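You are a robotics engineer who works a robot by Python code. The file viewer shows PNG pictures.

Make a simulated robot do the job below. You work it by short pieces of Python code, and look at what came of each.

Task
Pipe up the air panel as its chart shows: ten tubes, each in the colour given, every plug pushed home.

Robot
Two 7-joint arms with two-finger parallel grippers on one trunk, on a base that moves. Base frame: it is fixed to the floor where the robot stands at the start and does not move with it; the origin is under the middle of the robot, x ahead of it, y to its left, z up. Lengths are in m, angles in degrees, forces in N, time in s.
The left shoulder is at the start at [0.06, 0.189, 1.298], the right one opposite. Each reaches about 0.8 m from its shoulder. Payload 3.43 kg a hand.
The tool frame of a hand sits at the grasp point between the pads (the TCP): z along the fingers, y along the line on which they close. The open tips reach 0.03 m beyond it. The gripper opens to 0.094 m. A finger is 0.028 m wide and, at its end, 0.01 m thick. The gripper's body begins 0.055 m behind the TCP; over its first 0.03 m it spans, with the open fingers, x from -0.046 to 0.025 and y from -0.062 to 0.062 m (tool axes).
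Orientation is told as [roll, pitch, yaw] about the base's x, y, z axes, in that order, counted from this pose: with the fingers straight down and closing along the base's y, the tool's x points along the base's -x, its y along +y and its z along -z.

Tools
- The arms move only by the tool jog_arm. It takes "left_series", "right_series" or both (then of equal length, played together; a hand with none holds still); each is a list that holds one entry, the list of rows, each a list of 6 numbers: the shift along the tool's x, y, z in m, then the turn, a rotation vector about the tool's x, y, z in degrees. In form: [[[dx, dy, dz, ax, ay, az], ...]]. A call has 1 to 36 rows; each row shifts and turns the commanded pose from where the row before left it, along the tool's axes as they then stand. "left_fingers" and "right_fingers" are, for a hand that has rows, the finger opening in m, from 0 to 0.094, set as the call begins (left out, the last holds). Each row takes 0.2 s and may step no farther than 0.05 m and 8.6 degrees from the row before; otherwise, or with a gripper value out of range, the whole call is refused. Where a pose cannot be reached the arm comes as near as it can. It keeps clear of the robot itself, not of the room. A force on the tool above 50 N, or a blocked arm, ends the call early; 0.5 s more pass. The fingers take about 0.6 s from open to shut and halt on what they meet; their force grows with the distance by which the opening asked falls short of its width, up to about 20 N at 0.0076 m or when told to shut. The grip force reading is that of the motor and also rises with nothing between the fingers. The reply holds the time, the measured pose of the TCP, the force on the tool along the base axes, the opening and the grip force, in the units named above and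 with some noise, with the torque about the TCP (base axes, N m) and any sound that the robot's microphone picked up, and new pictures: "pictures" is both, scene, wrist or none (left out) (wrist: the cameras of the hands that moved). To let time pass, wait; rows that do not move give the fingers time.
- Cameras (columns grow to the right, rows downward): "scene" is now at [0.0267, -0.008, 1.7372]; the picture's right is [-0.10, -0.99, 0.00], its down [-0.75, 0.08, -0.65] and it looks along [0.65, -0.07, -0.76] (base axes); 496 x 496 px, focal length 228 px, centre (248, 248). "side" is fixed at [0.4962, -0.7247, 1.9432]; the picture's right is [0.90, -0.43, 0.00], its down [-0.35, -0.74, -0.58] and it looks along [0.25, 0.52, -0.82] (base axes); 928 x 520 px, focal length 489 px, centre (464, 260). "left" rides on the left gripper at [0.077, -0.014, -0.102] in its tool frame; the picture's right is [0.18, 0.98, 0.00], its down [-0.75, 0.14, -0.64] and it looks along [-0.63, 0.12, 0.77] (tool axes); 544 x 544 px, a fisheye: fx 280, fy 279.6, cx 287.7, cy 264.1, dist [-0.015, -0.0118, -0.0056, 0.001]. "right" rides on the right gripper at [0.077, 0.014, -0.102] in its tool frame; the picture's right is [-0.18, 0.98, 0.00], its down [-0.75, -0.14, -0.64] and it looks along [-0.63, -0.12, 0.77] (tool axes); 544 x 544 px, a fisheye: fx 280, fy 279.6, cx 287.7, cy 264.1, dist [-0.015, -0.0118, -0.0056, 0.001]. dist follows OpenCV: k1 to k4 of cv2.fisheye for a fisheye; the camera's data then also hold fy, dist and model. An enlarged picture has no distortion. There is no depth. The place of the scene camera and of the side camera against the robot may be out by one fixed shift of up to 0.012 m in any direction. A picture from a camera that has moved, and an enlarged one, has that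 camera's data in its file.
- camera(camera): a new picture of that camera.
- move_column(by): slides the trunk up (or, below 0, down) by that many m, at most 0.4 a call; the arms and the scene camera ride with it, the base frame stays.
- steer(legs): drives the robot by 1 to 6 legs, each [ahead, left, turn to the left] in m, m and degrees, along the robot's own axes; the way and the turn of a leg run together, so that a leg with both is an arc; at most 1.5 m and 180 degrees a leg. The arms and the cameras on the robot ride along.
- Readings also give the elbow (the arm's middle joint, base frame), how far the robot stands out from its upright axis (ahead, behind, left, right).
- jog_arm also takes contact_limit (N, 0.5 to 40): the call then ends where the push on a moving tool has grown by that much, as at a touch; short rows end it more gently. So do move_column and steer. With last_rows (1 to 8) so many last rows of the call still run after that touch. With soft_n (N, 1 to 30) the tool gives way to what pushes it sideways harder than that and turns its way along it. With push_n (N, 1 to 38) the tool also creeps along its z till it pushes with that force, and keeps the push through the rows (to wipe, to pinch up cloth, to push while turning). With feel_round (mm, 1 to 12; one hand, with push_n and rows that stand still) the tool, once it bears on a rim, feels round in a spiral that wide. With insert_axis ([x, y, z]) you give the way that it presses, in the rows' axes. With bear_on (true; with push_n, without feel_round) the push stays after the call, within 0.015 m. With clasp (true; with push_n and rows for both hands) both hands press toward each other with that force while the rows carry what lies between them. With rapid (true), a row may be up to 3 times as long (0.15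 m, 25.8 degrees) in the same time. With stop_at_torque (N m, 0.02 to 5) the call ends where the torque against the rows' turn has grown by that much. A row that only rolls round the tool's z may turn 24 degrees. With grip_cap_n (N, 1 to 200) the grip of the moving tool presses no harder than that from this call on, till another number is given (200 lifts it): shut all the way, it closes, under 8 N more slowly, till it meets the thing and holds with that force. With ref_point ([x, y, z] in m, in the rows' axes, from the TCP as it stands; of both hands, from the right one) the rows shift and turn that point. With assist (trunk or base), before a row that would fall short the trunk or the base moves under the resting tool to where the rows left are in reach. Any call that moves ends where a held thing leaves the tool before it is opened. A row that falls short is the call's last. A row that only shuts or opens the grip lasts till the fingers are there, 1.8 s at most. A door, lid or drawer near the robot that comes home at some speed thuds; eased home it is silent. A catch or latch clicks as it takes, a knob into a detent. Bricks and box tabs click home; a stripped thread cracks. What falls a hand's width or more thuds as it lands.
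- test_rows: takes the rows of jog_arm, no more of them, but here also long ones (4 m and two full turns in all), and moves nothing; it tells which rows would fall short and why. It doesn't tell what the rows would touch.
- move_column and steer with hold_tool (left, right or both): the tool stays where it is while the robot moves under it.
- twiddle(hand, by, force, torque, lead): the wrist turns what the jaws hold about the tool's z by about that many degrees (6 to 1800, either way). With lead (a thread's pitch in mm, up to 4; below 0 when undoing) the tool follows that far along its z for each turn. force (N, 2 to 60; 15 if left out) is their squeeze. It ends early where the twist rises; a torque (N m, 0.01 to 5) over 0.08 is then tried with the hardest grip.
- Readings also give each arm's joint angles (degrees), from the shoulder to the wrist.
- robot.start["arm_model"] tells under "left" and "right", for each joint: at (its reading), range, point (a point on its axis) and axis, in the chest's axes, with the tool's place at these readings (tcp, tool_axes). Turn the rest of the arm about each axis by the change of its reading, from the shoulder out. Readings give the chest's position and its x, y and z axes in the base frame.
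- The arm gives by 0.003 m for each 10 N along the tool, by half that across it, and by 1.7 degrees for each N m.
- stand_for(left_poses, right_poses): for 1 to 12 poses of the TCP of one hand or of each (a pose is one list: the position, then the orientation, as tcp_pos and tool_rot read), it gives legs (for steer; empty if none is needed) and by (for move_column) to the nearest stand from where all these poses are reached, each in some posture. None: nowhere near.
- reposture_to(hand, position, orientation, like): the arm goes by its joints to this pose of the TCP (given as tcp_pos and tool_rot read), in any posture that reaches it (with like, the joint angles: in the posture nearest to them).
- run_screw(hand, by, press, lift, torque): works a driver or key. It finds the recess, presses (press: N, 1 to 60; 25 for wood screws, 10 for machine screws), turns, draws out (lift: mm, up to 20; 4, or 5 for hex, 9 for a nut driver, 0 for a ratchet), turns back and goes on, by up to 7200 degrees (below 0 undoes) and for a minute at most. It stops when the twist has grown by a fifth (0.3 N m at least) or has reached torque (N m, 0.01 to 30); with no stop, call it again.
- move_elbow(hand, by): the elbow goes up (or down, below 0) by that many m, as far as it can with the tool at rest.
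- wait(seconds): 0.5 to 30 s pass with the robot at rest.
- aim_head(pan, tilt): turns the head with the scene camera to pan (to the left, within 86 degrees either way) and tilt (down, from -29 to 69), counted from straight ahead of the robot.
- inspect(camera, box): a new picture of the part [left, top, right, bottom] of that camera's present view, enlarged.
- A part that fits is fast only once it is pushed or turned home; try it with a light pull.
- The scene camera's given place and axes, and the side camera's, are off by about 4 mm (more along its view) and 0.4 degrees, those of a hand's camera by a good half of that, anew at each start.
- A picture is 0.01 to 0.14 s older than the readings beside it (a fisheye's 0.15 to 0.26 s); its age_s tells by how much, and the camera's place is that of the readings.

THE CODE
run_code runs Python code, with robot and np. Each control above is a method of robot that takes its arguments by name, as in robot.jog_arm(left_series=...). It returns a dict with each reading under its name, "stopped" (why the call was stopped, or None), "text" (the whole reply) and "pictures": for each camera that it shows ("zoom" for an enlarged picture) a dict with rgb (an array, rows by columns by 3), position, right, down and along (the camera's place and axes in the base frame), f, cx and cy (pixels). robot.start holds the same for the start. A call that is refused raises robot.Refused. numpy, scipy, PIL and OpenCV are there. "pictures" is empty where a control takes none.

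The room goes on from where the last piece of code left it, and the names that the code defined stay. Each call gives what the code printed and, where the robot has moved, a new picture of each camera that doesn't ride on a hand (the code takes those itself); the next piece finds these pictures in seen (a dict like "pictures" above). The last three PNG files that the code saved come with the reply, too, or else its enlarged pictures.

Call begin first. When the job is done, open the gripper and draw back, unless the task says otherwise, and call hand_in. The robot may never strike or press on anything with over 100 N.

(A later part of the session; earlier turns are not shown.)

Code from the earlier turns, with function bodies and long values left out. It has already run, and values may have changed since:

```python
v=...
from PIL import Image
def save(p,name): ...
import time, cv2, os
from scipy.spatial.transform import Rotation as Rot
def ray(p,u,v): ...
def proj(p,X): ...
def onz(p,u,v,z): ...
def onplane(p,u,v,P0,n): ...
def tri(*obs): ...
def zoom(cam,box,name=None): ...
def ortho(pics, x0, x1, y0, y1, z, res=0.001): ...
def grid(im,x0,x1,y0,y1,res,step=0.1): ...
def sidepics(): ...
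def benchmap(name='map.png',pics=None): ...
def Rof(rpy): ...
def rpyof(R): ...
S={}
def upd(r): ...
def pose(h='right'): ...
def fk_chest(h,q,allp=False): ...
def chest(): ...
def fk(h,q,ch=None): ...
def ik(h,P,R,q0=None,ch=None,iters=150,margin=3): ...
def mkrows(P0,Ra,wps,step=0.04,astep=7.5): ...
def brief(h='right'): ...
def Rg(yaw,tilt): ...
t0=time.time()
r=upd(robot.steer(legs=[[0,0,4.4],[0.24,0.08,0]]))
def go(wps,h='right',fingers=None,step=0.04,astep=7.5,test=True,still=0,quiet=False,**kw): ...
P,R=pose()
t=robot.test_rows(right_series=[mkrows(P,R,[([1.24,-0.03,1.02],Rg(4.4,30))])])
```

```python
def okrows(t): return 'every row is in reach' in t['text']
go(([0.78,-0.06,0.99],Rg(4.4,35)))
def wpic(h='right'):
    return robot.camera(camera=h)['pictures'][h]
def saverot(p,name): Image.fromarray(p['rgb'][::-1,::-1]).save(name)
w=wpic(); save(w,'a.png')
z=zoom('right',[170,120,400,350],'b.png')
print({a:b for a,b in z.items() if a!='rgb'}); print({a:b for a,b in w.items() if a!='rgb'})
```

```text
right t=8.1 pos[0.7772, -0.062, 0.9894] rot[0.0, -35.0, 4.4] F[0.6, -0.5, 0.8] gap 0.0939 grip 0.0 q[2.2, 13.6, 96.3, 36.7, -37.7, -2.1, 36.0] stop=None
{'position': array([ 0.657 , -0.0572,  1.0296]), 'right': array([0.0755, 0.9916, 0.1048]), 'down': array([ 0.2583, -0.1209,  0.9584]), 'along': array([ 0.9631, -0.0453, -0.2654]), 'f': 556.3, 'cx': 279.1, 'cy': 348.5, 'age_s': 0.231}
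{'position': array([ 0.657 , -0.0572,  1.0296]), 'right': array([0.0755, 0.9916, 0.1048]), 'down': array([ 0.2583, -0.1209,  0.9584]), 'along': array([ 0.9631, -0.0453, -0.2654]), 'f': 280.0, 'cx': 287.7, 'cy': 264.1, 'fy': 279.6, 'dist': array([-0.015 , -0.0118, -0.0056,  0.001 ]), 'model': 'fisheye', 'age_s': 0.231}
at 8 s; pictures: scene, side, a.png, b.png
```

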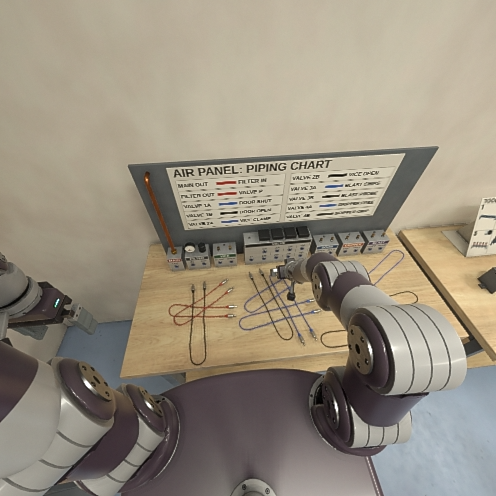

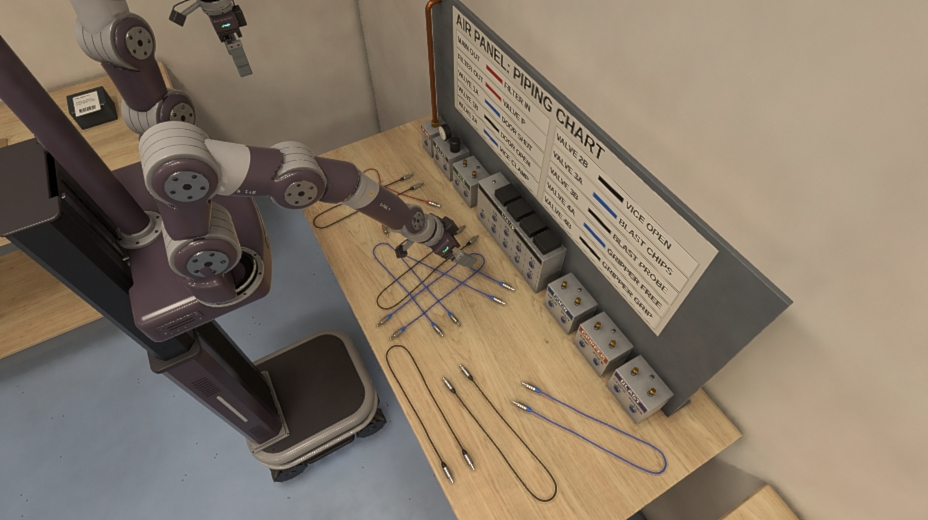

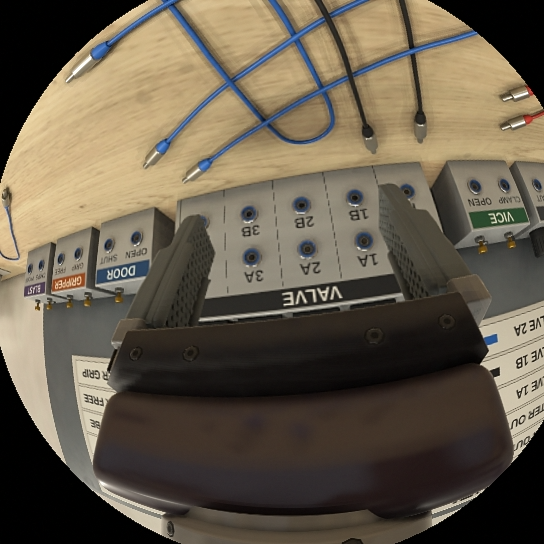

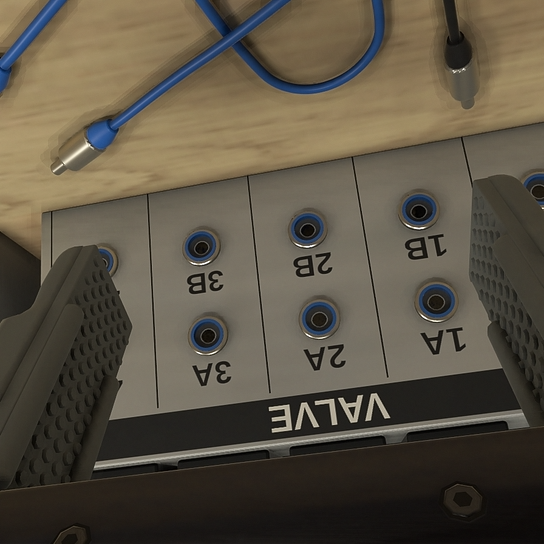

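```python
r=upd(robot.move_column(by=-0.1,hold_tool='right')); print(brief()); print(S['chest position'],S['left_tcp_pos'])
def zoomat(X,size,h='right',w=None,name=None):
    # enlarged picture about the 3D point X, about `size` m across
    w=w or wpic(h); u,v=proj(w,X); d=np.linalg.norm(np.array(X)-w['position'])
    half=max(size/d*w['f']/2,20)
    H,W=w['rgb'].shape[:2]
    box=[max(0,u-half),max(0,v-half),min(W,u+half),min(H,v+half)]
    return zoom(h,np.round(box),name)
z=zoomat([0.93,-0.056,0.915],0.09,name='a.png'); print(z['f'])
z=zoomat([0.885,-0.15,0.855],0.09,name='b.png'); print(z['f'])
```

```text
right t=10.8 pos[0.7782, -0.0614, 0.9898] rot[-0.1, -35.1, 4.4] F[-0.2, 0.0, -1.1] gap 0.0939 grip 0.1 q[2.1, 4.5, 69.6, 72.5, -31.6, -2.1, 30.0] stop=None
[0.2343, 0.0982, 1.1966] [0.4585, 0.4829, 1.1774]
1719.3
1401.3
at 11 s; pictures: scene, side, a.png, b.png
```

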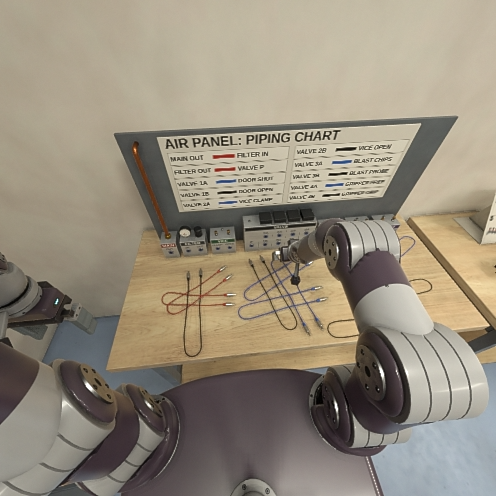

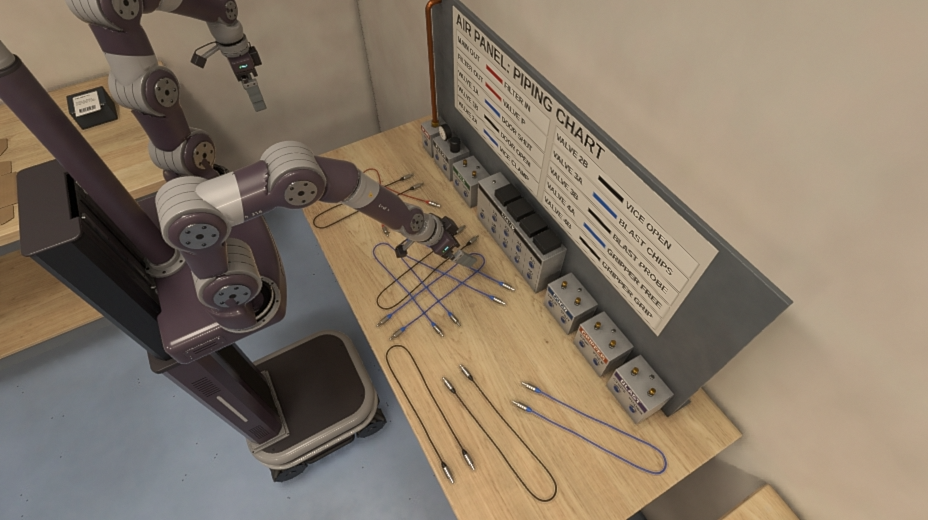

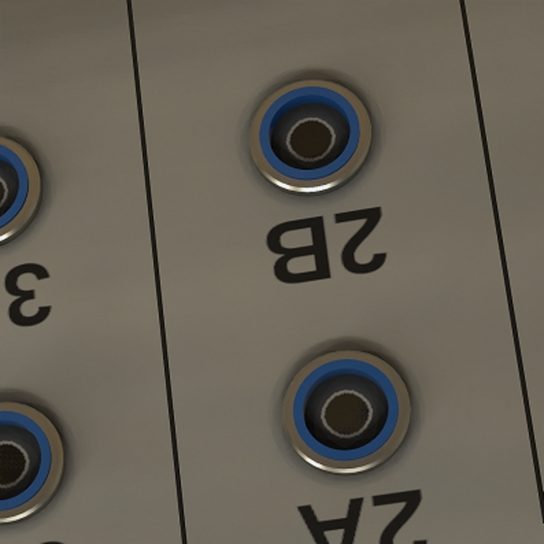

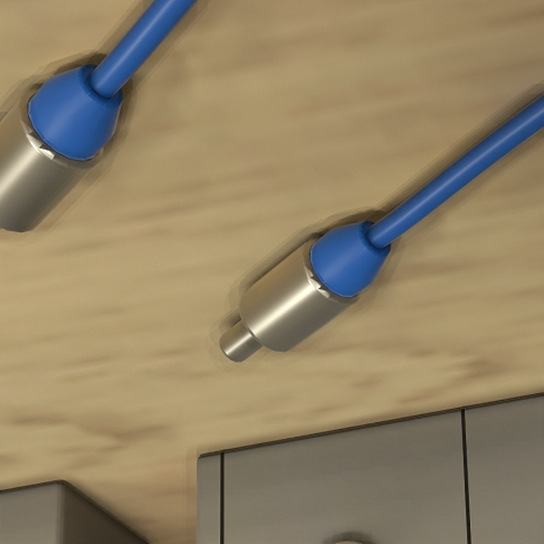

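```python
PY=np.radians(4.5); 
def setpanel(a):
    global PY,U,V,Wz
    PY=a; U=np.array([np.cos(a),np.sin(a),0]); V=np.array([-np.sin(a),np.cos(a),0]); Wz=np.array([0,0,1.])
setpanel(PY)
def rect(p,C,ex,ey,half,res):
    n=int(round(2*half/res)); g=(np.arange(n)+.5)*res-half
    A,B=np.meshgrid(g,g); P=np.array(C)+A.reshape(-1,1)*ex+B.reshape(-1,1)*ey
    uv=proj(p,P).reshape(n,n,2).astype(np.float32)-0.5
    return cv2.remap(p['rgb'],uv[...,0],uv[...,1],cv2.INTER_CUBIC)
def fitcirc(c):
    A=np.c_[2*c,np.ones(len(c))]; s=np.linalg.lstsq(A,(c**2).sum(1),rcond=None)[0]
    return s[:2],np.sqrt(s[2]+s[0]**2+s[1]**2)
def find_ring(p,X,half=0.024,res=0.00015,dbg=None):
    im=rect(p,X,-V,-Wz,half,res); f=cv2.GaussianBlur(im.astype(np.float32),(0,0),1.2)
    m=((f[...,2]-f[...,0])/(f.sum(2)+30)>0.07).astype(np.uint8)
    cs,_=cv2.findContours(m,cv2.RETR_EXTERNAL,cv2.CHAIN_APPROX_NONE)
    best=None
    for c in cs:
        if len(c)<150: continue
        c=c[:,0,:].astype(float)+.5
        cen,r=fitcirc(c); e=np.abs(np.linalg.norm(c-cen,axis=1)-r)
        if 0.007<r*res<0.0105 and e.mean()*res<0.0003:
            if best is None or e.mean()<best[2]: best=(cen,r,e.mean())
    if dbg is not None:
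        if best: cv2.circle(im,tuple(int(round(x)) for x in best[0]),int(best[1]),(255,0,0),1)
        dbg.append(im)
    if best is None: return None
    cen,r,e=best
    return np.array(X)-V*(cen[0]*res-half)-Wz*(cen[1]*res-half), r*res, e*res
def tile(ims,name,cols=4,sz=None):
    if sz: ims=[cv2.resize(i,(sz,sz),interpolation=cv2.INTER_AREA) for i in ims]
    h=max(i.shape[0] for i in ims);w=max(i.shape[1] for i in ims); cols=min(cols,len(ims)); rows=-(-len(ims)//cols)
    out=np.zeros((rows*h,cols*w,3),np.uint8)
    for k,i in enumerate(ims): out[k//cols*h:k//cols*h+i.shape[0],k%cols*w:k%cols*w+i.shape[1]]=i
    Image.fromarray(out).save(name)
PORT={'1B':np.array([0.927,0.002,0.89]),'1A':np.array([0.927,0.002,0.94])}
for i in (2,3,4):
    PORT['%dB'%i]=PORT['1B']-V*0.0575*(i-1); PORT['%dA'%i]=PORT['1A']-V*0.0575*(i-1)
PORT['P']=PORT['1B']+V*0.06
OBS=[]
def camR(p): return np.array([p['right'],p['down'],p['along']]).T
def observe(names,dbg=None,size=0.055):
    w=wpic(); out={}
    for k in names:
        u,v=proj(w,PORT[k])
        if not(60<u<490 and 30<v<320): continue
        z=zoomat(PORT[k],size,w=w); f=find_ring(z,PORT[k],dbg=dbg)
        if f is None: continue
        c=camR(z).T@(f[0]-z['position'])
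        OBS.append(dict(k=k,pos=np.array(z['position']),R=camR(z),xy=c[:2]/c[2],t=S['clock'],r=f[1]/np.linalg.norm(c),tcp=pose()))
        out[k]=np.round((f[0]-PORT[k])*1000,1).tolist()+[round(f[1]*1000,2)]
    return out
dbg=[]; print(observe(['1A','1B','2A','2B','3A','3B','4A','4B','P'],dbg)); tile(dbg,'a.png',5,200)
```

```text
{'1A': [-0.9, 11.4, -0.1, np.float64(8.82)], '1B': [-0.9, 11.5, -1.6, np.float64(8.83)], '2A': [-0.7, 9.2, -0.3, np.float64(8.84)], '2B': [-0.7, 9.3, -1.8, np.float64(8.84)], '3A': [-0.5, 6.9, -0.6, np.float64(8.85)], '3B': [-0.5, 7.0, -2.2, np.float64(8.86)]}
at 11 s; pictures: a.png
```

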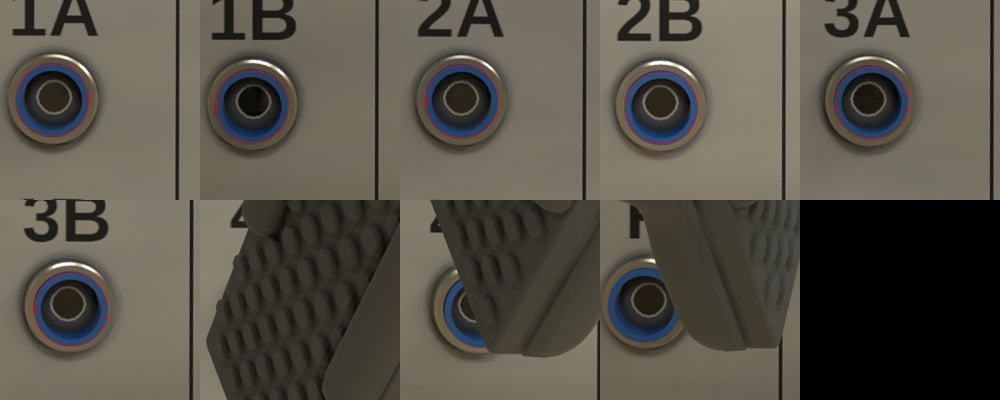

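```python
PORT['1B']=np.array([0.926,0.013,0.8885]); PORT['1A']=PORT['1B']+[0,0,0.051]
for i in (2,3,4):
    PORT['%dB'%i]=PORT['1B']-V*0.0595*(i-1); PORT['%dA'%i]=PORT['1A']-V*0.0595*(i-1)
PORT['P']=PORT['1B']+V*0.06
VN=['1A','1B','2A','2B','3A','3B','4A','4B','P']
views=[([0.83,-0.05,0.95],[0,-35,4.5]),([0.83,-0.05,0.93],[0,-22,4.5]),([0.84,-0.10,0.95],[0,-30,30]),([0.84,0.0,0.95],[0,-30,-25]),
([0.80,-0.12,0.94],[0,-20,4.5]),([0.80,0.02,0.97],[0,-45,4.5]),([0.78,-0.05,1.04],[0,-20,4.5]),([0.83,-0.05,0.96],[20,-30,4.5]),([0.83,-0.05,0.96],[-20,-30,4.5]),
([0.72,-0.05,0.96],[0,-40,4.5]),([0.85,-0.05,0.99],[0,-15,4.5]),([0.85,-0.05,0.94],[0,-25,4.5])]
for P,rpy in views:
    try:
        go((P,Rof(rpy)),still=2)
        print('  err',np.round((pose()[0]-P)*1000,1),list(observe(VN).keys()))
    except RuntimeError as e: print(e)
```

```text
right t=12.2 pos[0.8305, -0.0502, 0.9492] rot[-0.1, -35.0, 4.4] F[0.0, -0.4, -0.3] gap 0.0939 grip 0.0 q[0.7, 22.8, 63.1, 59.5, -30.6, -0.6, 30.1] stop=None
  err [ 0.5 -0.2 -0.8] ['1A', '1B', '2A', '2B', '3A', '3B']
right t=14.7 pos[0.8303, -0.05, 0.9317] rot[0.0, -22.0, 4.9] F[0.3, -0.1, 1.1] gap 0.0939 grip 0.1 q[0.8, 53.5, 6.6, 90.6, 3.8, 7.2, -4.8] stop=None
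  err [0.3 0.  1.7] ['1B', '2B', '3B']
right t=16.2 pos[0.8398, -0.0989, 0.9497] rot[0.2, -30.1, 29.9] F[0.3, 0.3, -0.3] gap 0.0939 grip 0.1 q[12.9, 36.9, 41.3, 65.1, 56.9, 21.9, -89.4] stop=None
  err [-0.2  1.1 -0.3] ['1A', '1B', '2A', '2B', '3A', '3B', '4B']
right t=18.4 pos[0.84, -0.0013, 0.9488] rot[-0.2, -29.8, -24.9] F[0.1, -0.1, -0.3] gap 0.0939 grip 0.0 q[-11.8, 60.4, -6.2, 94.7, 111.5, -20.8, -75.5] stop=None
  err [ 0.  -1.3 -1.2] ['1A', '1B', '2A', '2B', '3A', '3B', '4A', 'P']
TEST: right hand would fall short: row 5 (row 5: joint 5 at its end (1 is at the shoulder); short by 0.024 m and 6.0 degrees; another posture of the arm reaches the last pose; with assist the robot looks for a place from which the rows are in reach)
unreachable
right t=19.9 pos[0.8016, 0.0213, 0.9698] rot[-0.3, -45.0, 4.7] F[-0.3, -0.6, 0.2] gap 0.0939 grip 0.1 q[-10.9, 39.8, 20.5, 104.7, 15.7, -30.5, -5.9] stop=None
  err [ 1.6  1.3 -0.2] ['1A', '1B', '2B', '3B', '4A', '4B', 'P']
TEST: right hand would fall short: row 3, 4 (row 3: the arm can't take that pose from this posture; short by 0.007 m and 2.0 degrees; another posture of the arm reaches the last pose; with assist the robot looks for a place from which the rows are in reach)
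unreachable
right t=21.3 pos[0.8275, -0.0511, 0.9602] rot[20.4, -30.0, 4.0] F[-0.2, 0.3, 0.2] gap 0.0939 grip 0.0 q[10.3, 55.1, -1.2, 99.9, -89.5, -25.1, 80.1] stop=None
  err [-2.5 -1.1  0.2] ['1A', '1B', '2A', '2B', '4B', 'P']
right t=23.3 pos[0.83, -0.0493, 0.9617] rot[-20.2, -30.0, 4.4] F[0.4, 0.4, -0.9] gap 0.0939 grip 0.1 q[-8.7, 23.5, 69.8, 43.1, -57.7, 29.1, 62.3] stop=None
  err [0.  0.7 1.7] ['2A', '2B', '3A', '3B', '4B', 'P']
TEST: right hand would fall short: row 4 (row 4: joint 3, 5 at its end (1 is at the shoulder); short by 0.008 m and 2.0 degrees; another posture of the arm reaches the last pose; with assist the robot looks for a place from which the rows are in reach)
unreachable
right t=24.5 pos[0.852, -0.0505, 0.99] rot[0.2, -14.9, 5.0] F[0.5, 0.5, -0.4] gap 0.0939 grip 0.0 q[1.1, 37.9, 36.4, 55.0, 1.1, 35.7, -2.4] stop=None
  err [ 2.  -0.5  0. ] ['1A', '1B', '2A', '2B', '3A', '3B', 'P']
right t=25.5 pos[0.849, -0.0506, 0.9382] rot[0.0, -25.3, 4.2] F[0.2, -0.3, -0.4] gap 0.0939 grip 0.0 q[0.9, 36.3, 45.6, 59.1, 1.3, 13.6, -1.8] stop=None
  err [-1.  -0.6 -1.8] ['1A', '2A', '2B', '3A', '3B']
at 26 s; pictures: scene, side, 157_zoom.png, 158_zoom.png, 159_zoom.png
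```

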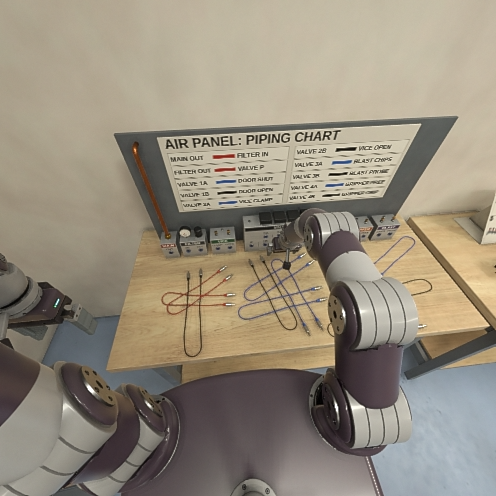

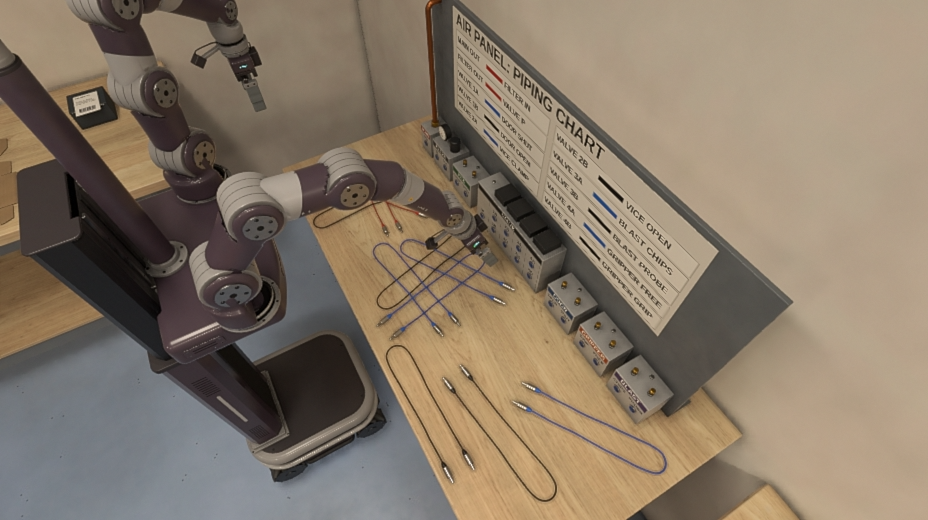

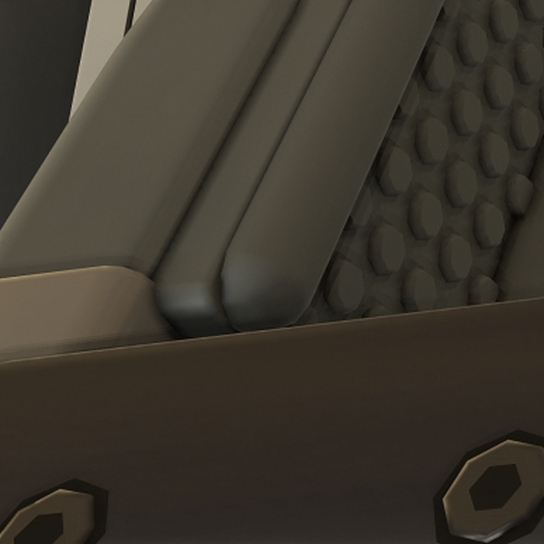

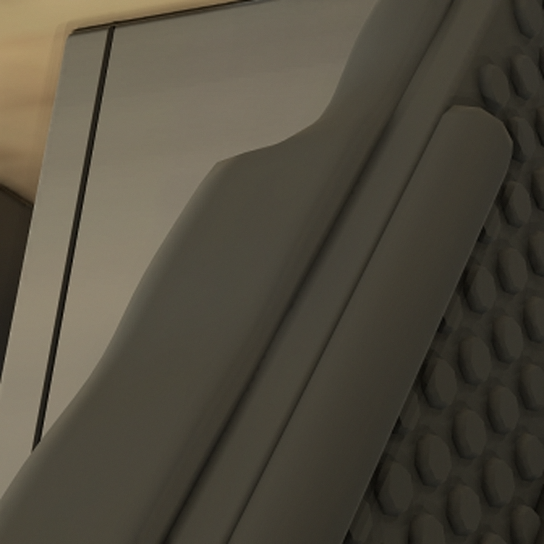

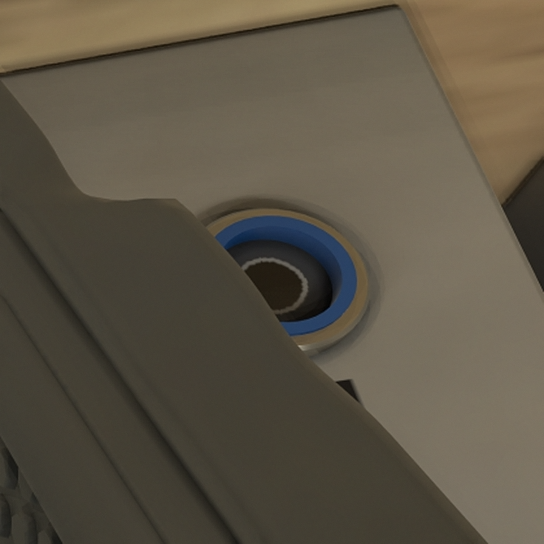

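```python
from scipy.optimize import least_squares
def ba(obs,fixcam=None):
    ks=sorted({o['k'] for o in obs}); ts=sorted({o['t'] for o in obs})
    def res(x):
        dt=x[:3]; dR=Rot.from_rotvec(x[3:6]).as_matrix(); X=x[6:6+3*len(ks)].reshape(-1,3); N=x[6+3*len(ks):].reshape(-1,6)
        out=[]
        for o in obs:
            n=N[ts.index(o['t'])]; Rn=Rot.from_rotvec(n[3:]).as_matrix(); T=o['tcp'][0]
            R=Rn@o['R']@dR; p=T+Rn@(o['pos']+o['R']@dt-T)+n[:3]
            c=R.T@(X[ks.index(o['k'])]-p)
            out+=list((c[:2]/c[2]-o['xy'])*c[2]/0.00012)
        out+=list((N[:,:3]/0.0003).ravel())+list((N[:,3:]/np.radians(0.08)).ravel())
        if fixcam is None: out+=list(x[:3]/0.003)+list(x[3:6]/np.radians(0.4))
        else: out+=list((x[:6]-fixcam)/1e-6)
        return np.array(out)
    x0=np.r_[np.zeros(6) if fixcam is None else fixcam,np.concatenate([PORT[k] for k in ks]),np.zeros(6*len(ts))]
    s=least_squares(res,x0,x_scale=1e-3)
    cov=np.linalg.inv(s.jac.T@s.jac); sd=np.sqrt(np.diag(cov))
    return s,ks,ts,sd
s,ks,ts,sd=ba(OBS)
print('cam dt mm',s.x[:3]*1000,'+-',sd[:3]*1000,'rot deg',np.degrees(s.x[3:6]),'+-',np.degrees(sd[3:6]))
print('rms',np.sqrt(np.mean(s.fun[:2*len(OBS)]**2)))
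X=s.x[6:6+3*len(ks)].reshape(-1,3)
for k,x,e in zip(ks,X,sd[6:6+3*len(ks)].reshape(-1,3)): print(k,x,e*1000)
N=s.x[6+3*len(ks):].reshape(-1,6); print(np.c_[N[:,:3]*1000,np.degrees(N[:,3:])])
```

```text
cam dt mm [-2.3551 -0.9348  2.3517] +- [0.6949 0.7153 0.6909] rot deg [-0.3513  0.1167 -0.2148] +- [0.1038 0.14   0.1512]
rms 0.6384676365917047
1A [0.9186 0.0088 0.9423] [0.4793 0.5237 0.6325]
1B [0.9186 0.0087 0.8928] [0.4872 0.5269 0.6458]
2A [ 0.9234 -0.0485  0.9423] [0.4448 0.502  0.6232]
2B [ 0.9233 -0.0486  0.8928] [0.4525 0.5025 0.6414]
3A [ 0.928  -0.1059  0.9425] [0.4893 0.5066 0.6456]
3B [ 0.9279 -0.106   0.893 ] [0.4952 0.5112 0.6693]
4A [ 0.9335 -0.1645  0.9425] [0.931  0.8165 0.7065]
4B [ 0.9318 -0.1633  0.8934] [0.6355 0.561  0.7459]
P [0.9134 0.0678 0.8929] [0.6158 0.579  0.6785]
[[ 0.0654 -0.0131 -0.2513 -0.0865  0.0351  0.0332]
 [-0.5974 -0.0159  0.1986  0.019   0.0164 -0.0162]
 [ 0.363   0.5196  0.1925  0.0112 -0.0408  0.0796]
 [-0.5436 -0.2407  0.0298  0.0787  0.0593 -0.0524]
 [-0.4072  0.3106 -0.438   0.0564  0.091  -0.0309]
 [ 0.0239  0.3847  0.5511 -0.0629 -0.087  -0.029 ]
 [ 0.7162  0.1722 -0.2233  0.0662 -0.0175  0.1109]
 [ 0.888   0.496  -0.0195  0.0528 -0.0746  0.2148]
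 [-1.0585 -0.442  -0.5127 -0.2424  0.0762 -0.1086]
 [ 0.5503 -1.1714  0.4728  0.0845 -0.0268 -0.1399]]
at 26 s; pictures: none, as the robot has not moved
```

```python
CAM={'right':s.x[:6].copy(),'left':np.zeros(6)}
for k,x in zip(ks,X): PORT[k]=x.copy()
setpanel(np.radians(4.7))
def cor(p,h='right'):
    if p.get('cor'): return p
    R=camR(p); d=CAM[h]; R2=R@Rot.from_rotvec(d[3:]).as_matrix()
    q=dict(p); q.update(position=np.array(p['position'])+R@d[:3],right=R2[:,0],down=R2[:,1],along=R2[:,2],cor=True); return q
def W(h='right'): return cor(wpic(h),h)
def Z(X,size,h='right',w=None,name=None): return cor(zoomat(X,size,h,w,name),h)
go(([0.72,0.0,1.0],Rg(4.5,0)),still=2)
w1=W(); saverot(w1,'a.png')
za=Z([0.75,-0.03,0.85],0.2,w=w1); saverot(za,'b.png')
zb=Z([0.65,-0.06,0.85],0.2,w=w1); saverot(zb,'c.png')
```

```text
right t=27.0 pos[0.7203, -0.0005, 0.9998] rot[-0.1, 0.1, 4.6] F[0.2, -0.7, 0.1] gap 0.0939 grip 0.0 q[-7.3, 20.9, 42.9, 74.5, -0.1, 41.7, 7.4] stop=None
at 27 s; pictures: scene, side, a.png, b.png, c.png
```

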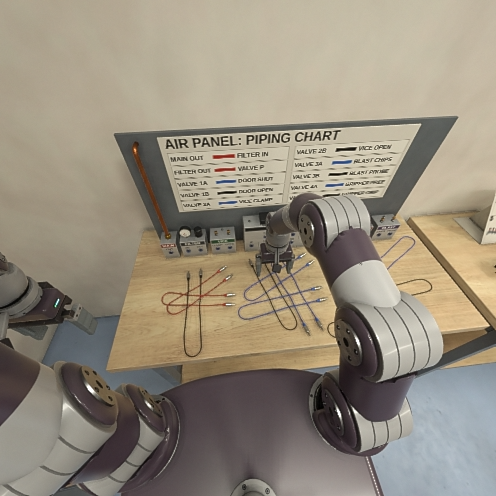

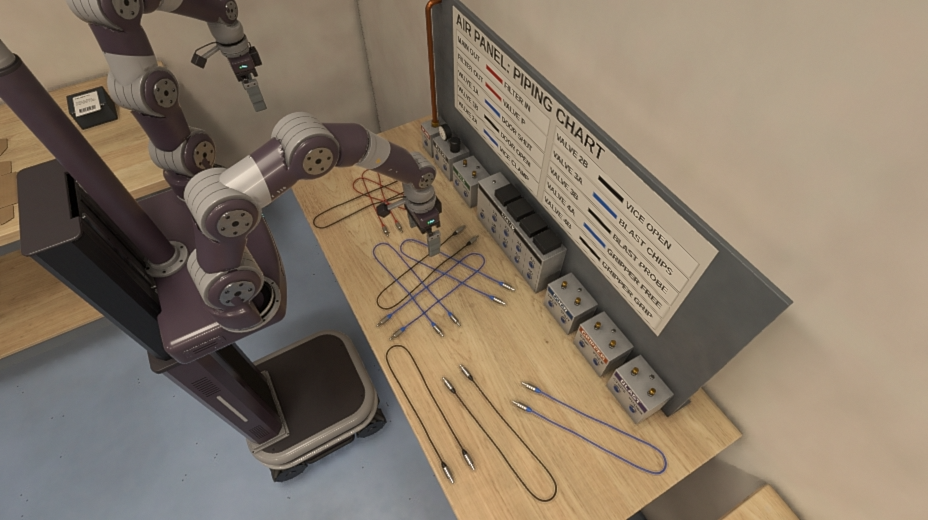

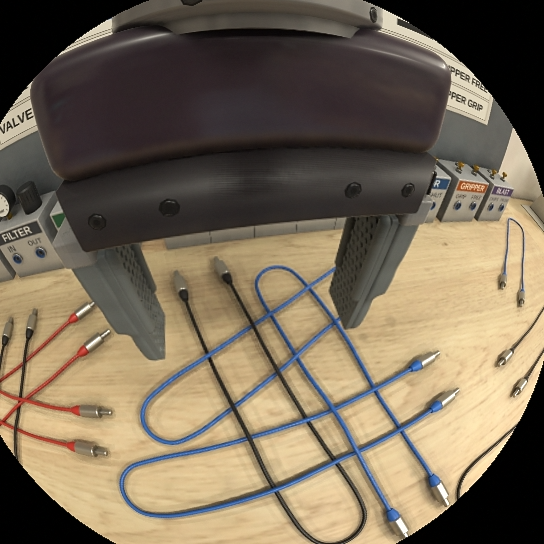

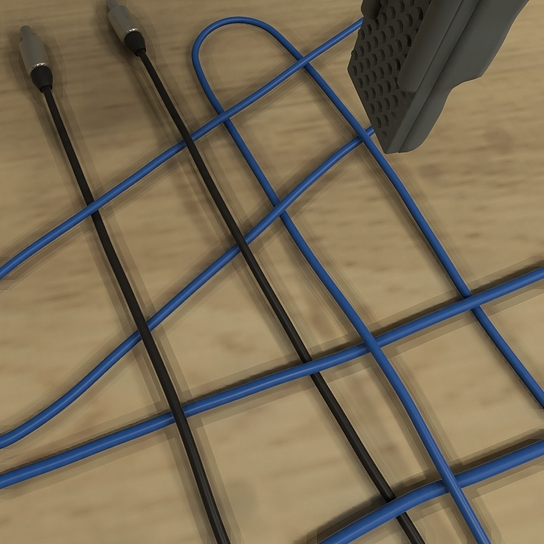

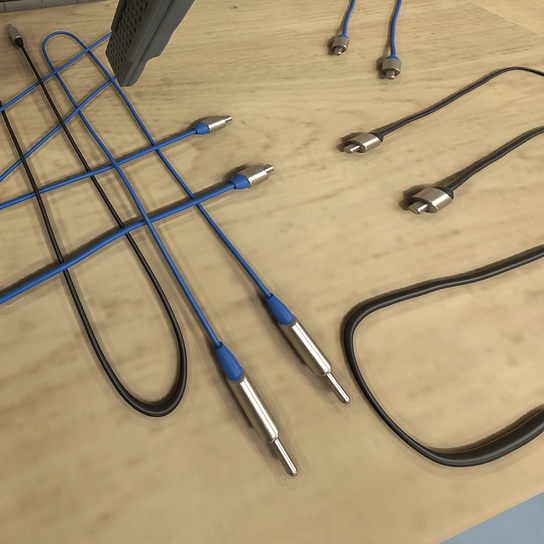

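```python
P=np.array([0.66,-0.16,1.10])
go([([0.68,-0.08,1.08],Rg(4.5,10)),(P,Rof([-50,-10,0]))],still=2,fingers=0.014)
P,R=pose(); sdp=robot.camera(camera='side')['pictures']['side']
print('y axis',R[:,1],'to cam',(sdp['position']-P)/np.linalg.norm(sdp['position']-P))
u,v=proj(sdp,P-R[:,2]*0.05); zz=zoom('side',[u-85,v-70,u+85,v+70],'a.png')
im=rect(zz,P-R[:,2]*0.05-R[:,1]*0.015,-R[:,0],R[:,2],0.11,0.00025)
for k in range(-10,11):
    c=int((0.11+k*0.01)/0.00025)
    for j in range(-10,11): cv2.drawMarker(im,(c,int((0.11+j*0.01)/0.00025)),(0,255,0) if (k or j!=5) else (255,0,0),cv2.MARKER_CROSS,4,1)
Image.fromarray(im).save('b.png')
```

```text
TEST: right hand would fall short: row 10 (row 10: joint 6 at its end (1 is at the shoulder); short by 0.005 m and 3.0 degrees; another posture of the arm reaches the last pose; with assist the robot looks for a place from which the rows are in reach)
Traceback (most recent call last):
  File "code17", line 3, in <module>
    go([([0.68,-0.08,1.08],Rg(4.5,10)),(P,Rof([-50,-10,0]))],still=2,fingers=0.014)
    ~~^^^^^^^^^^^^^^^^^^^^^^^^^^^^^^^^^^^^^^^^^^^^^^^^^^^^^^^^^^^^^^^^^^^^^^^^^^^^^
  File "code10", line 8, in go
    print('TEST:',t['text'][:600]); raise RuntimeError('unreachable')
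                                    ^^^^^^^^^^^^^^^^^^^^^^^^^^^^^^^^^
RuntimeError: unreachable
at 27 s; pictures: scene, side
```

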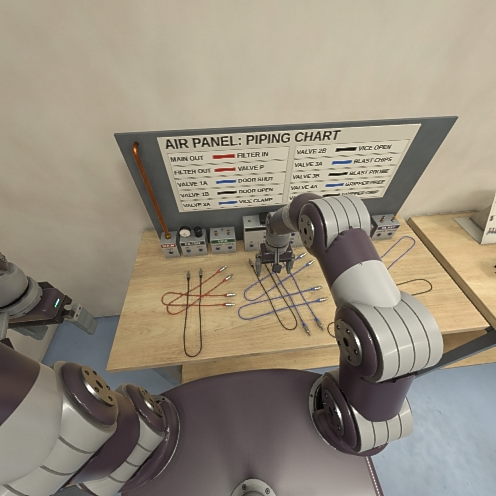

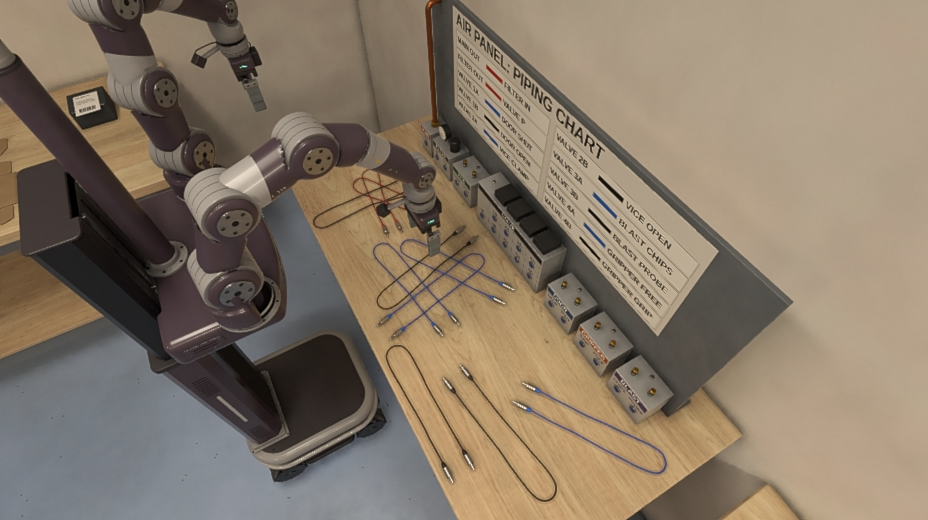

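```python
P=np.array([0.68,-0.16,1.03])
go([([0.70,-0.08,1.03],Rg(4.5,15)),(P,Rof([-48,-20,0]))],still=2,fingers=0.014)
P,R=pose(); sdp=robot.camera(camera='side')['pictures']['side']
print('y axis',R[:,1],'to cam',(sdp['position']-P)/np.linalg.norm(sdp['position']-P))
u,v=proj(sdp,P-R[:,2]*0.05); zz=zoom('side',[u-85,v-70,u+85,v+70],'a.png')
im=rect(zz,P-R[:,2]*0.05-R[:,1]*0.015,-R[:,0],R[:,2],0.11,0.00025)
for k in range(-10,11):
    c=int((0.11+k*0.01)/0.00025)
    for j in range(-10,11): cv2.drawMarker(im,(c,int((0.11+j*0.01)/0.00025)),(0,255,0) if (k or j!=5) else (255,0,0),cv2.MARKER_CROSS,4,1)
Image.fromarray(im).save('b.png')
```

```text
right t=29.9 pos[0.6801, -0.158, 1.0303] rot[-47.8, -20.0, -0.1] F[0.2, -0.3, 0.4] gap 0.0143 grip 0.1 q[-9.3, 3.0, 67.4, 80.1, -70.8, 55.1, 79.5] stop=None
y axis [ 0.2545  0.6713 -0.6961] to cam [-0.1687 -0.5199  0.8374]
at 30 s; pictures: scene, side, a.png, b.png
```

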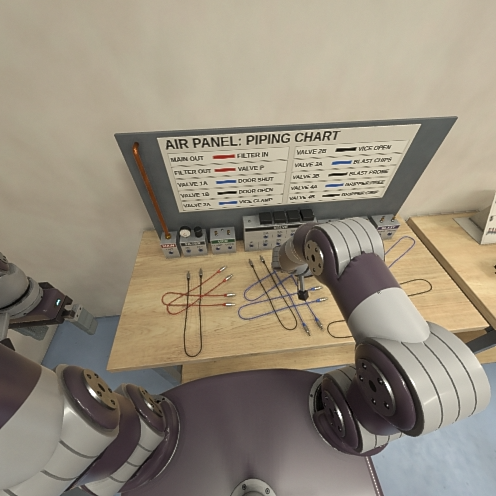

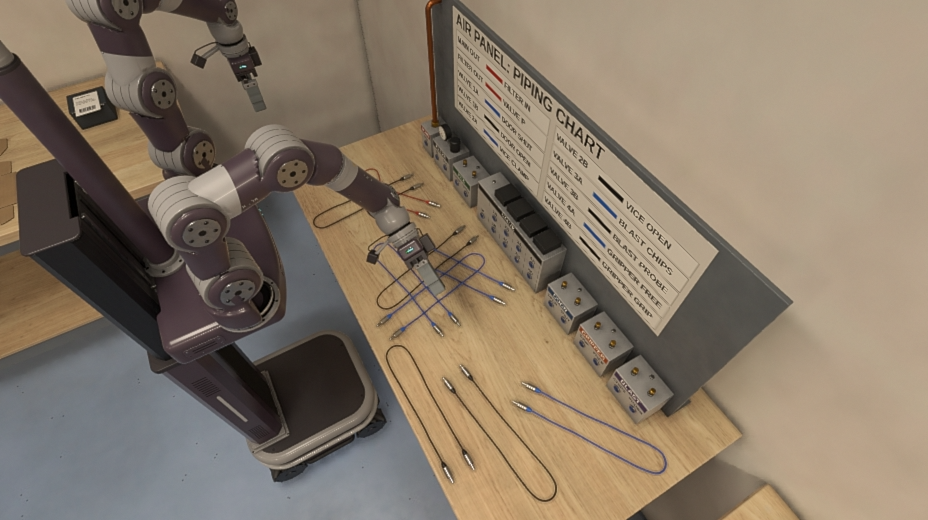

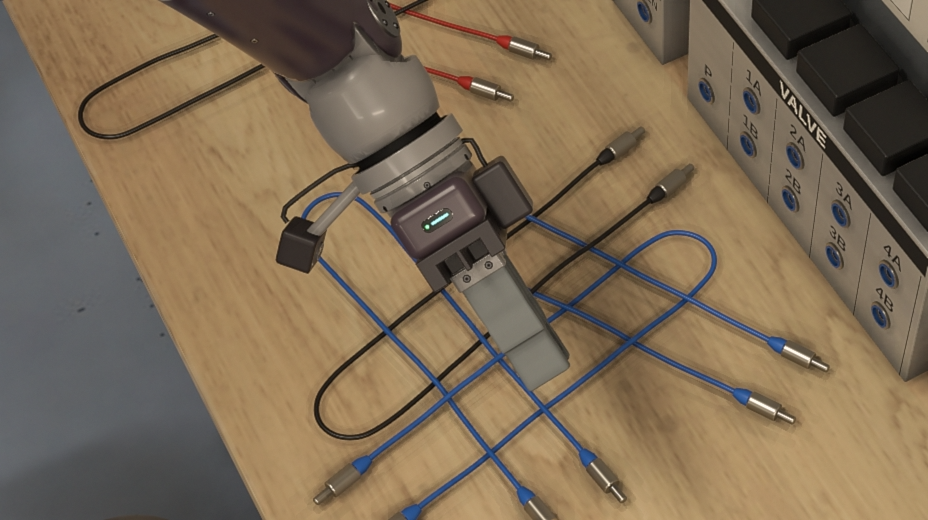

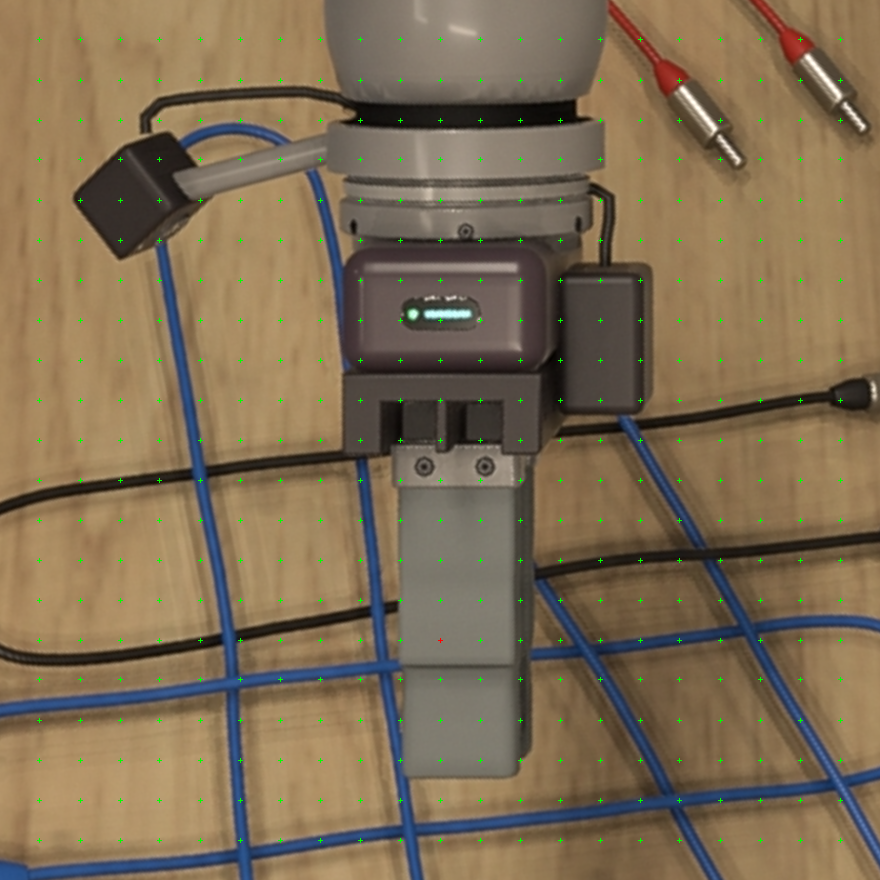

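```python
TILT=17
go([([0.72,-0.2,1.0],Rg(4.5,TILT)),([0.79,-0.27,0.93],Rg(4.5,TILT)),([0.79,-0.27,0.892],Rg(4.5,TILT))],fingers=0.03,still=2)
r=go(([0.79,-0.27,0.872],Rg(4.5,TILT)),step=0.001,contact_limit=2.0)
print(r['text'])
r=upd(robot.wait(seconds=0.5)); print(brief(),S['right_mean force'])
```

```text
TEST: right hand would fall short: row 7 (row 7: the arm can't take that pose from this posture; short by 0.008 m and 6.0 degrees; another posture of the arm reaches the last pose; with assist the robot looks for a place from which the rows are in reach)
Traceback (most recent call last):
  File "code19", line 3, in <module>
    go([([0.72,-0.2,1.0],Rg(4.5,TILT)),([0.79,-0.27,0.93],Rg(4.5,TILT)),([0.79,-0.27,0.892],Rg(4.5,TILT))],fingers=0.03,still=2)
    ~~^^^^^^^^^^^^^^^^^^^^^^^^^^^^^^^^^^^^^^^^^^^^^^^^^^^^^^^^^^^^^^^^^^^^^^^^^^^^^^^^^^^^^^^^^^^^^^^^^^^^^^^^^^^^^^^^^^^^^^^^^^
  File "code10", line 8, in go
    print('TEST:',t['text'][:600]); raise RuntimeError('unreachable')
                                    ^^^^^^^^^^^^^^^^^^^^^^^^^^^^^^^^^
RuntimeError: unreachable
at 30 s; pictures: scene, side
```

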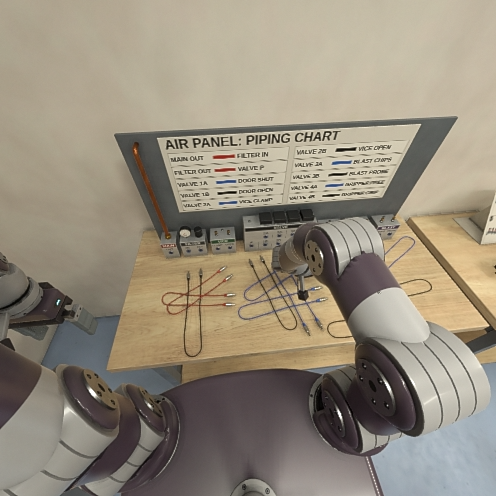

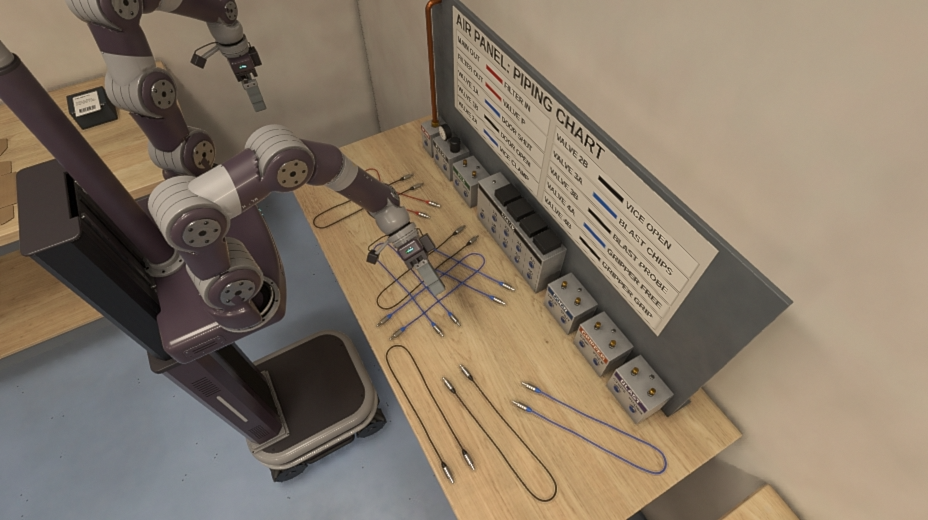

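```python
def go(wps,h='right',fingers=None,step=0.035,astep=6,test=True,still=0,quiet=False,**kw):
    if isinstance(wps,tuple): wps=[wps]
    P,R=pose(h)
    for sc in (1,0.6,0.35):
        rows=mkrows(P,R,[(w[0],w[1],(w[2] if len(w)>2 else step)*sc) for w in wps],step*sc,astep*sc)+[[0.]*6]*still
        if not test: break
        t=robot.test_rows(**{h+'_series':[rows[:36]]})
        if okrows(t): break
    else:
        print('TEST:',t['text'][:500]); raise RuntimeError('unreachable')
    for i in range(0,len(rows),36):
        a={h+'_series':[rows[i:i+36]]}
        if i and test:
            t=robot.test_rows(**a)
            if not okrows(t): print('TEST:',t['text'][:500]); raise RuntimeError('unreachable')
        if fingers is not None and i==0: a[h+'_fingers']=fingers
        r=upd(robot.jog_arm(**a,**kw))
        if r['stopped']: break
    if not quiet: print(brief(h))
    return r
go(([0.72,-0.16,1.04],Rg(4.5,TILT)))
r=upd(robot.move_column(by=-0.08,hold_tool='right')); print(brief()); print(S['chest position'],S['left_tcp_pos'])
go([([0.79,-0.27,0.93],Rg(4.5,TILT)),([0.79,-0.27,0.892],Rg(4.5,TILT))],fingers=0.03,still=2)
r=go(([0.79,-0.27,0.872],Rg(4.5,TILT)),step=0.001,contact_limit=2.0)
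print(r['text'])
r=upd(robot.wait(seconds=0.5)); print(brief(),S['right_mean force'])
```

```text
right t=32.1 pos[0.7191, -0.1604, 1.0392] rot[-0.4, -16.8, 4.4] F[-0.6, 0.6, 1.2] gap 0.0143 grip 0.0 q[17.0, 17.7, 25.2, 103.6, 14.8, 17.6, -30.3] stop=None
right t=34.0 pos[0.7195, -0.1606, 1.0415] rot[-0.5, -16.9, 4.4] F[1.0, 0.9, -0.1] gap 0.0143 grip 0.2 q[17.0, 11.9, 16.7, 104.8, 8.8, 30.4, -23.8] stop=None
[0.234, 0.0982, 1.1197] [0.4582, 0.4825, 1.0966]
right t=36.2 pos[0.7911, -0.2705, 0.889] rot[0.4, -16.9, 4.8] F[0.0, 1.0, -0.7] gap 0.0305 grip 0.1 q[28.8, 43.7, 19.4, 78.1, 20.1, 25.4, -46.3] stop=None
right t=38.5 pos[0.7896, -0.2704, 0.8827] rot[0.2, -17.3, 4.3] F[-0.8, 0.2, 0.4] gap 0.0306 grip 0.0 q[28.8, 43.9, 20.2, 78.2, 21.4, 23.9, -47.3] stop=stopped in row 9 (right hand): the force on the tool changed by as much as was asked; the commanded pose now lies on the row's line, as far along as the tool got
clock: 38.5
left_tcp_pos: [0.4586, 0.4822, 1.0964]
left_tool_rot: [0.0, 0.0, 4.4]
left_wrist_force: [0.2, 0.4, 0.7]
left_moment: [-0.02, -0.01, 0.0]
left_finger_gap: 0.0941
left_grip_force: 0.0
left_joint angles: [42.5, -2.9, 2.3, 127.6, 0.0, 53.0, -42.5]
left_elbow: [0.2961, 0.3089, 1.4374]
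right_tcp_pos: [0.7896, -0.2704, 0.8827]
right_tool_rot: [0.2, -17.3, 4.3]
right_wrist_force: [-0.8, 0.2, 0.4]
right_moment: [-0.02, -0.01, 0.01]
right_finger_gap: 0.0306
right_grip_force: 0.0
right_joint angles: [28.8, 43.9, 20.2, 78.2, 21.4, 23.9, -47.3]
right_elbow: [0.5523, -0.1949, 1.2718]
right joints allow a turn about the tool's z of: [220.0, -130.0]
trunk travel left (down, up): [-0.692, 0.298]
robot x, y, heading: [0.2326, 0.0956, 4.5]
stands out: [0.552, 0.265, 0.427, 0.465]
chest position: [0.2343, 0.0978, 1.1196]
chest axes: [[0.997, 0.078, -0.0011], [-0.078, 0.997, 0.0003], [0.0011, -0.0002, 1.0]]
head pan, tilt: [-5.9, 49.2]
stopped in row 9 (right hand): the force on the tool changed by as much as was asked; the commanded pose now lies on the row's line, as far along as the tool got
right t=39.0 pos[0.7896, -0.2704, 0.8827] rot[0.2, -17.3, 4.3] F[0.1, -0.2, 0.3] gap 0.0306 grip 0.0 q[28.8, 43.9, 20.2, 78.2, 21.5, 23.9, -47.3] stop=None [-0.31, 0.19, 0.71]
at 39 s; pictures: scene, side
```

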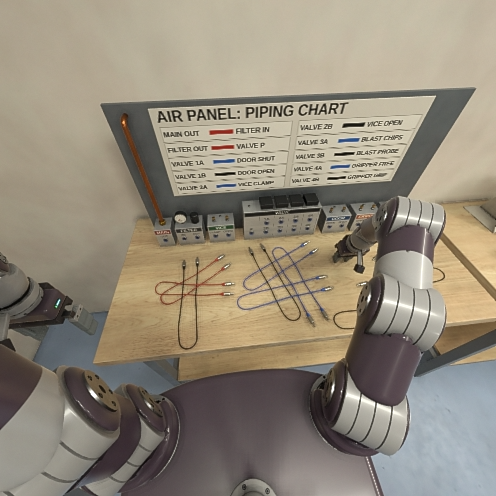

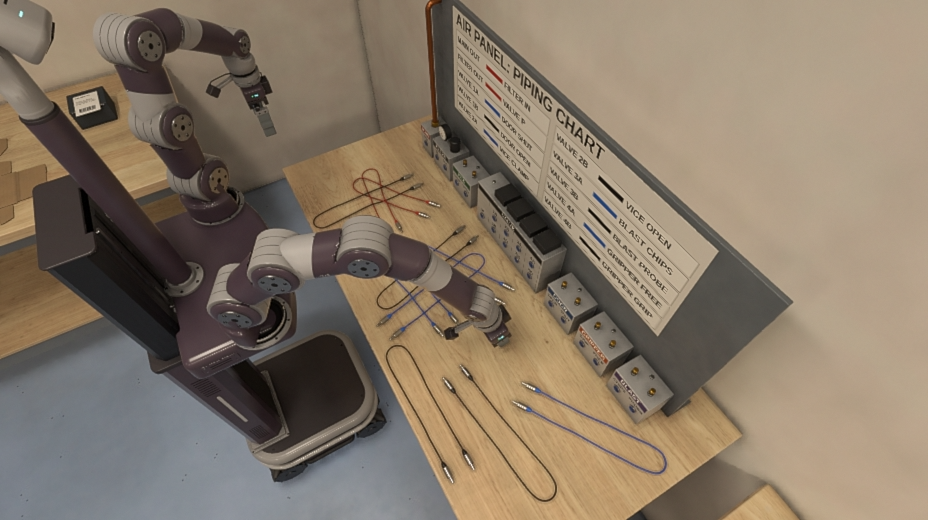

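```python
ZT=0.850
go([([0.79,-0.27,0.95],Rg(4.5,TILT)),([0.83,0.05,0.95],Rg(15,5))],fingers=0.094,still=2)
w=W()
def topview(X,half=0.05,res=0.000125,w=None,name=None,h='right',z=None,step=0.01):
    X=np.array([X[0],X[1],ZT+0.0065 if z is None else z])
    p=Z(X,2.2*half,h,w)
    im=rect(p,X,np.array([0,-1.,0]),np.array([-1.,0,0]),half,res)
    return dict(im=im,X=X,half=half,res=res,p=p)
def tv2w(t,u,v): return t['X']+np.array([t['half']-v*t['res'],t['half']-u*t['res'],0])
t=topview([0.865,0.06],0.055,w=w); Image.fromarray(t['im']).save('a.png')
zz=Z([0.70,-0.17,0.857],0.11,w=w); saverot(zz,'b.png'); saverot(w,'c.png')
```

```text
right t=42.1 pos[0.83, 0.0538, 0.9499] rot[-0.3, -4.8, 15.0] F[-0.1, 0.3, 0.1] gap 0.0935 grip 0.1 q[-10.5, 50.4, 8.5, 64.2, -0.4, 52.0, 0.2] stop=None
at 42 s; pictures: scene, side, a.png, b.png, c.png
```

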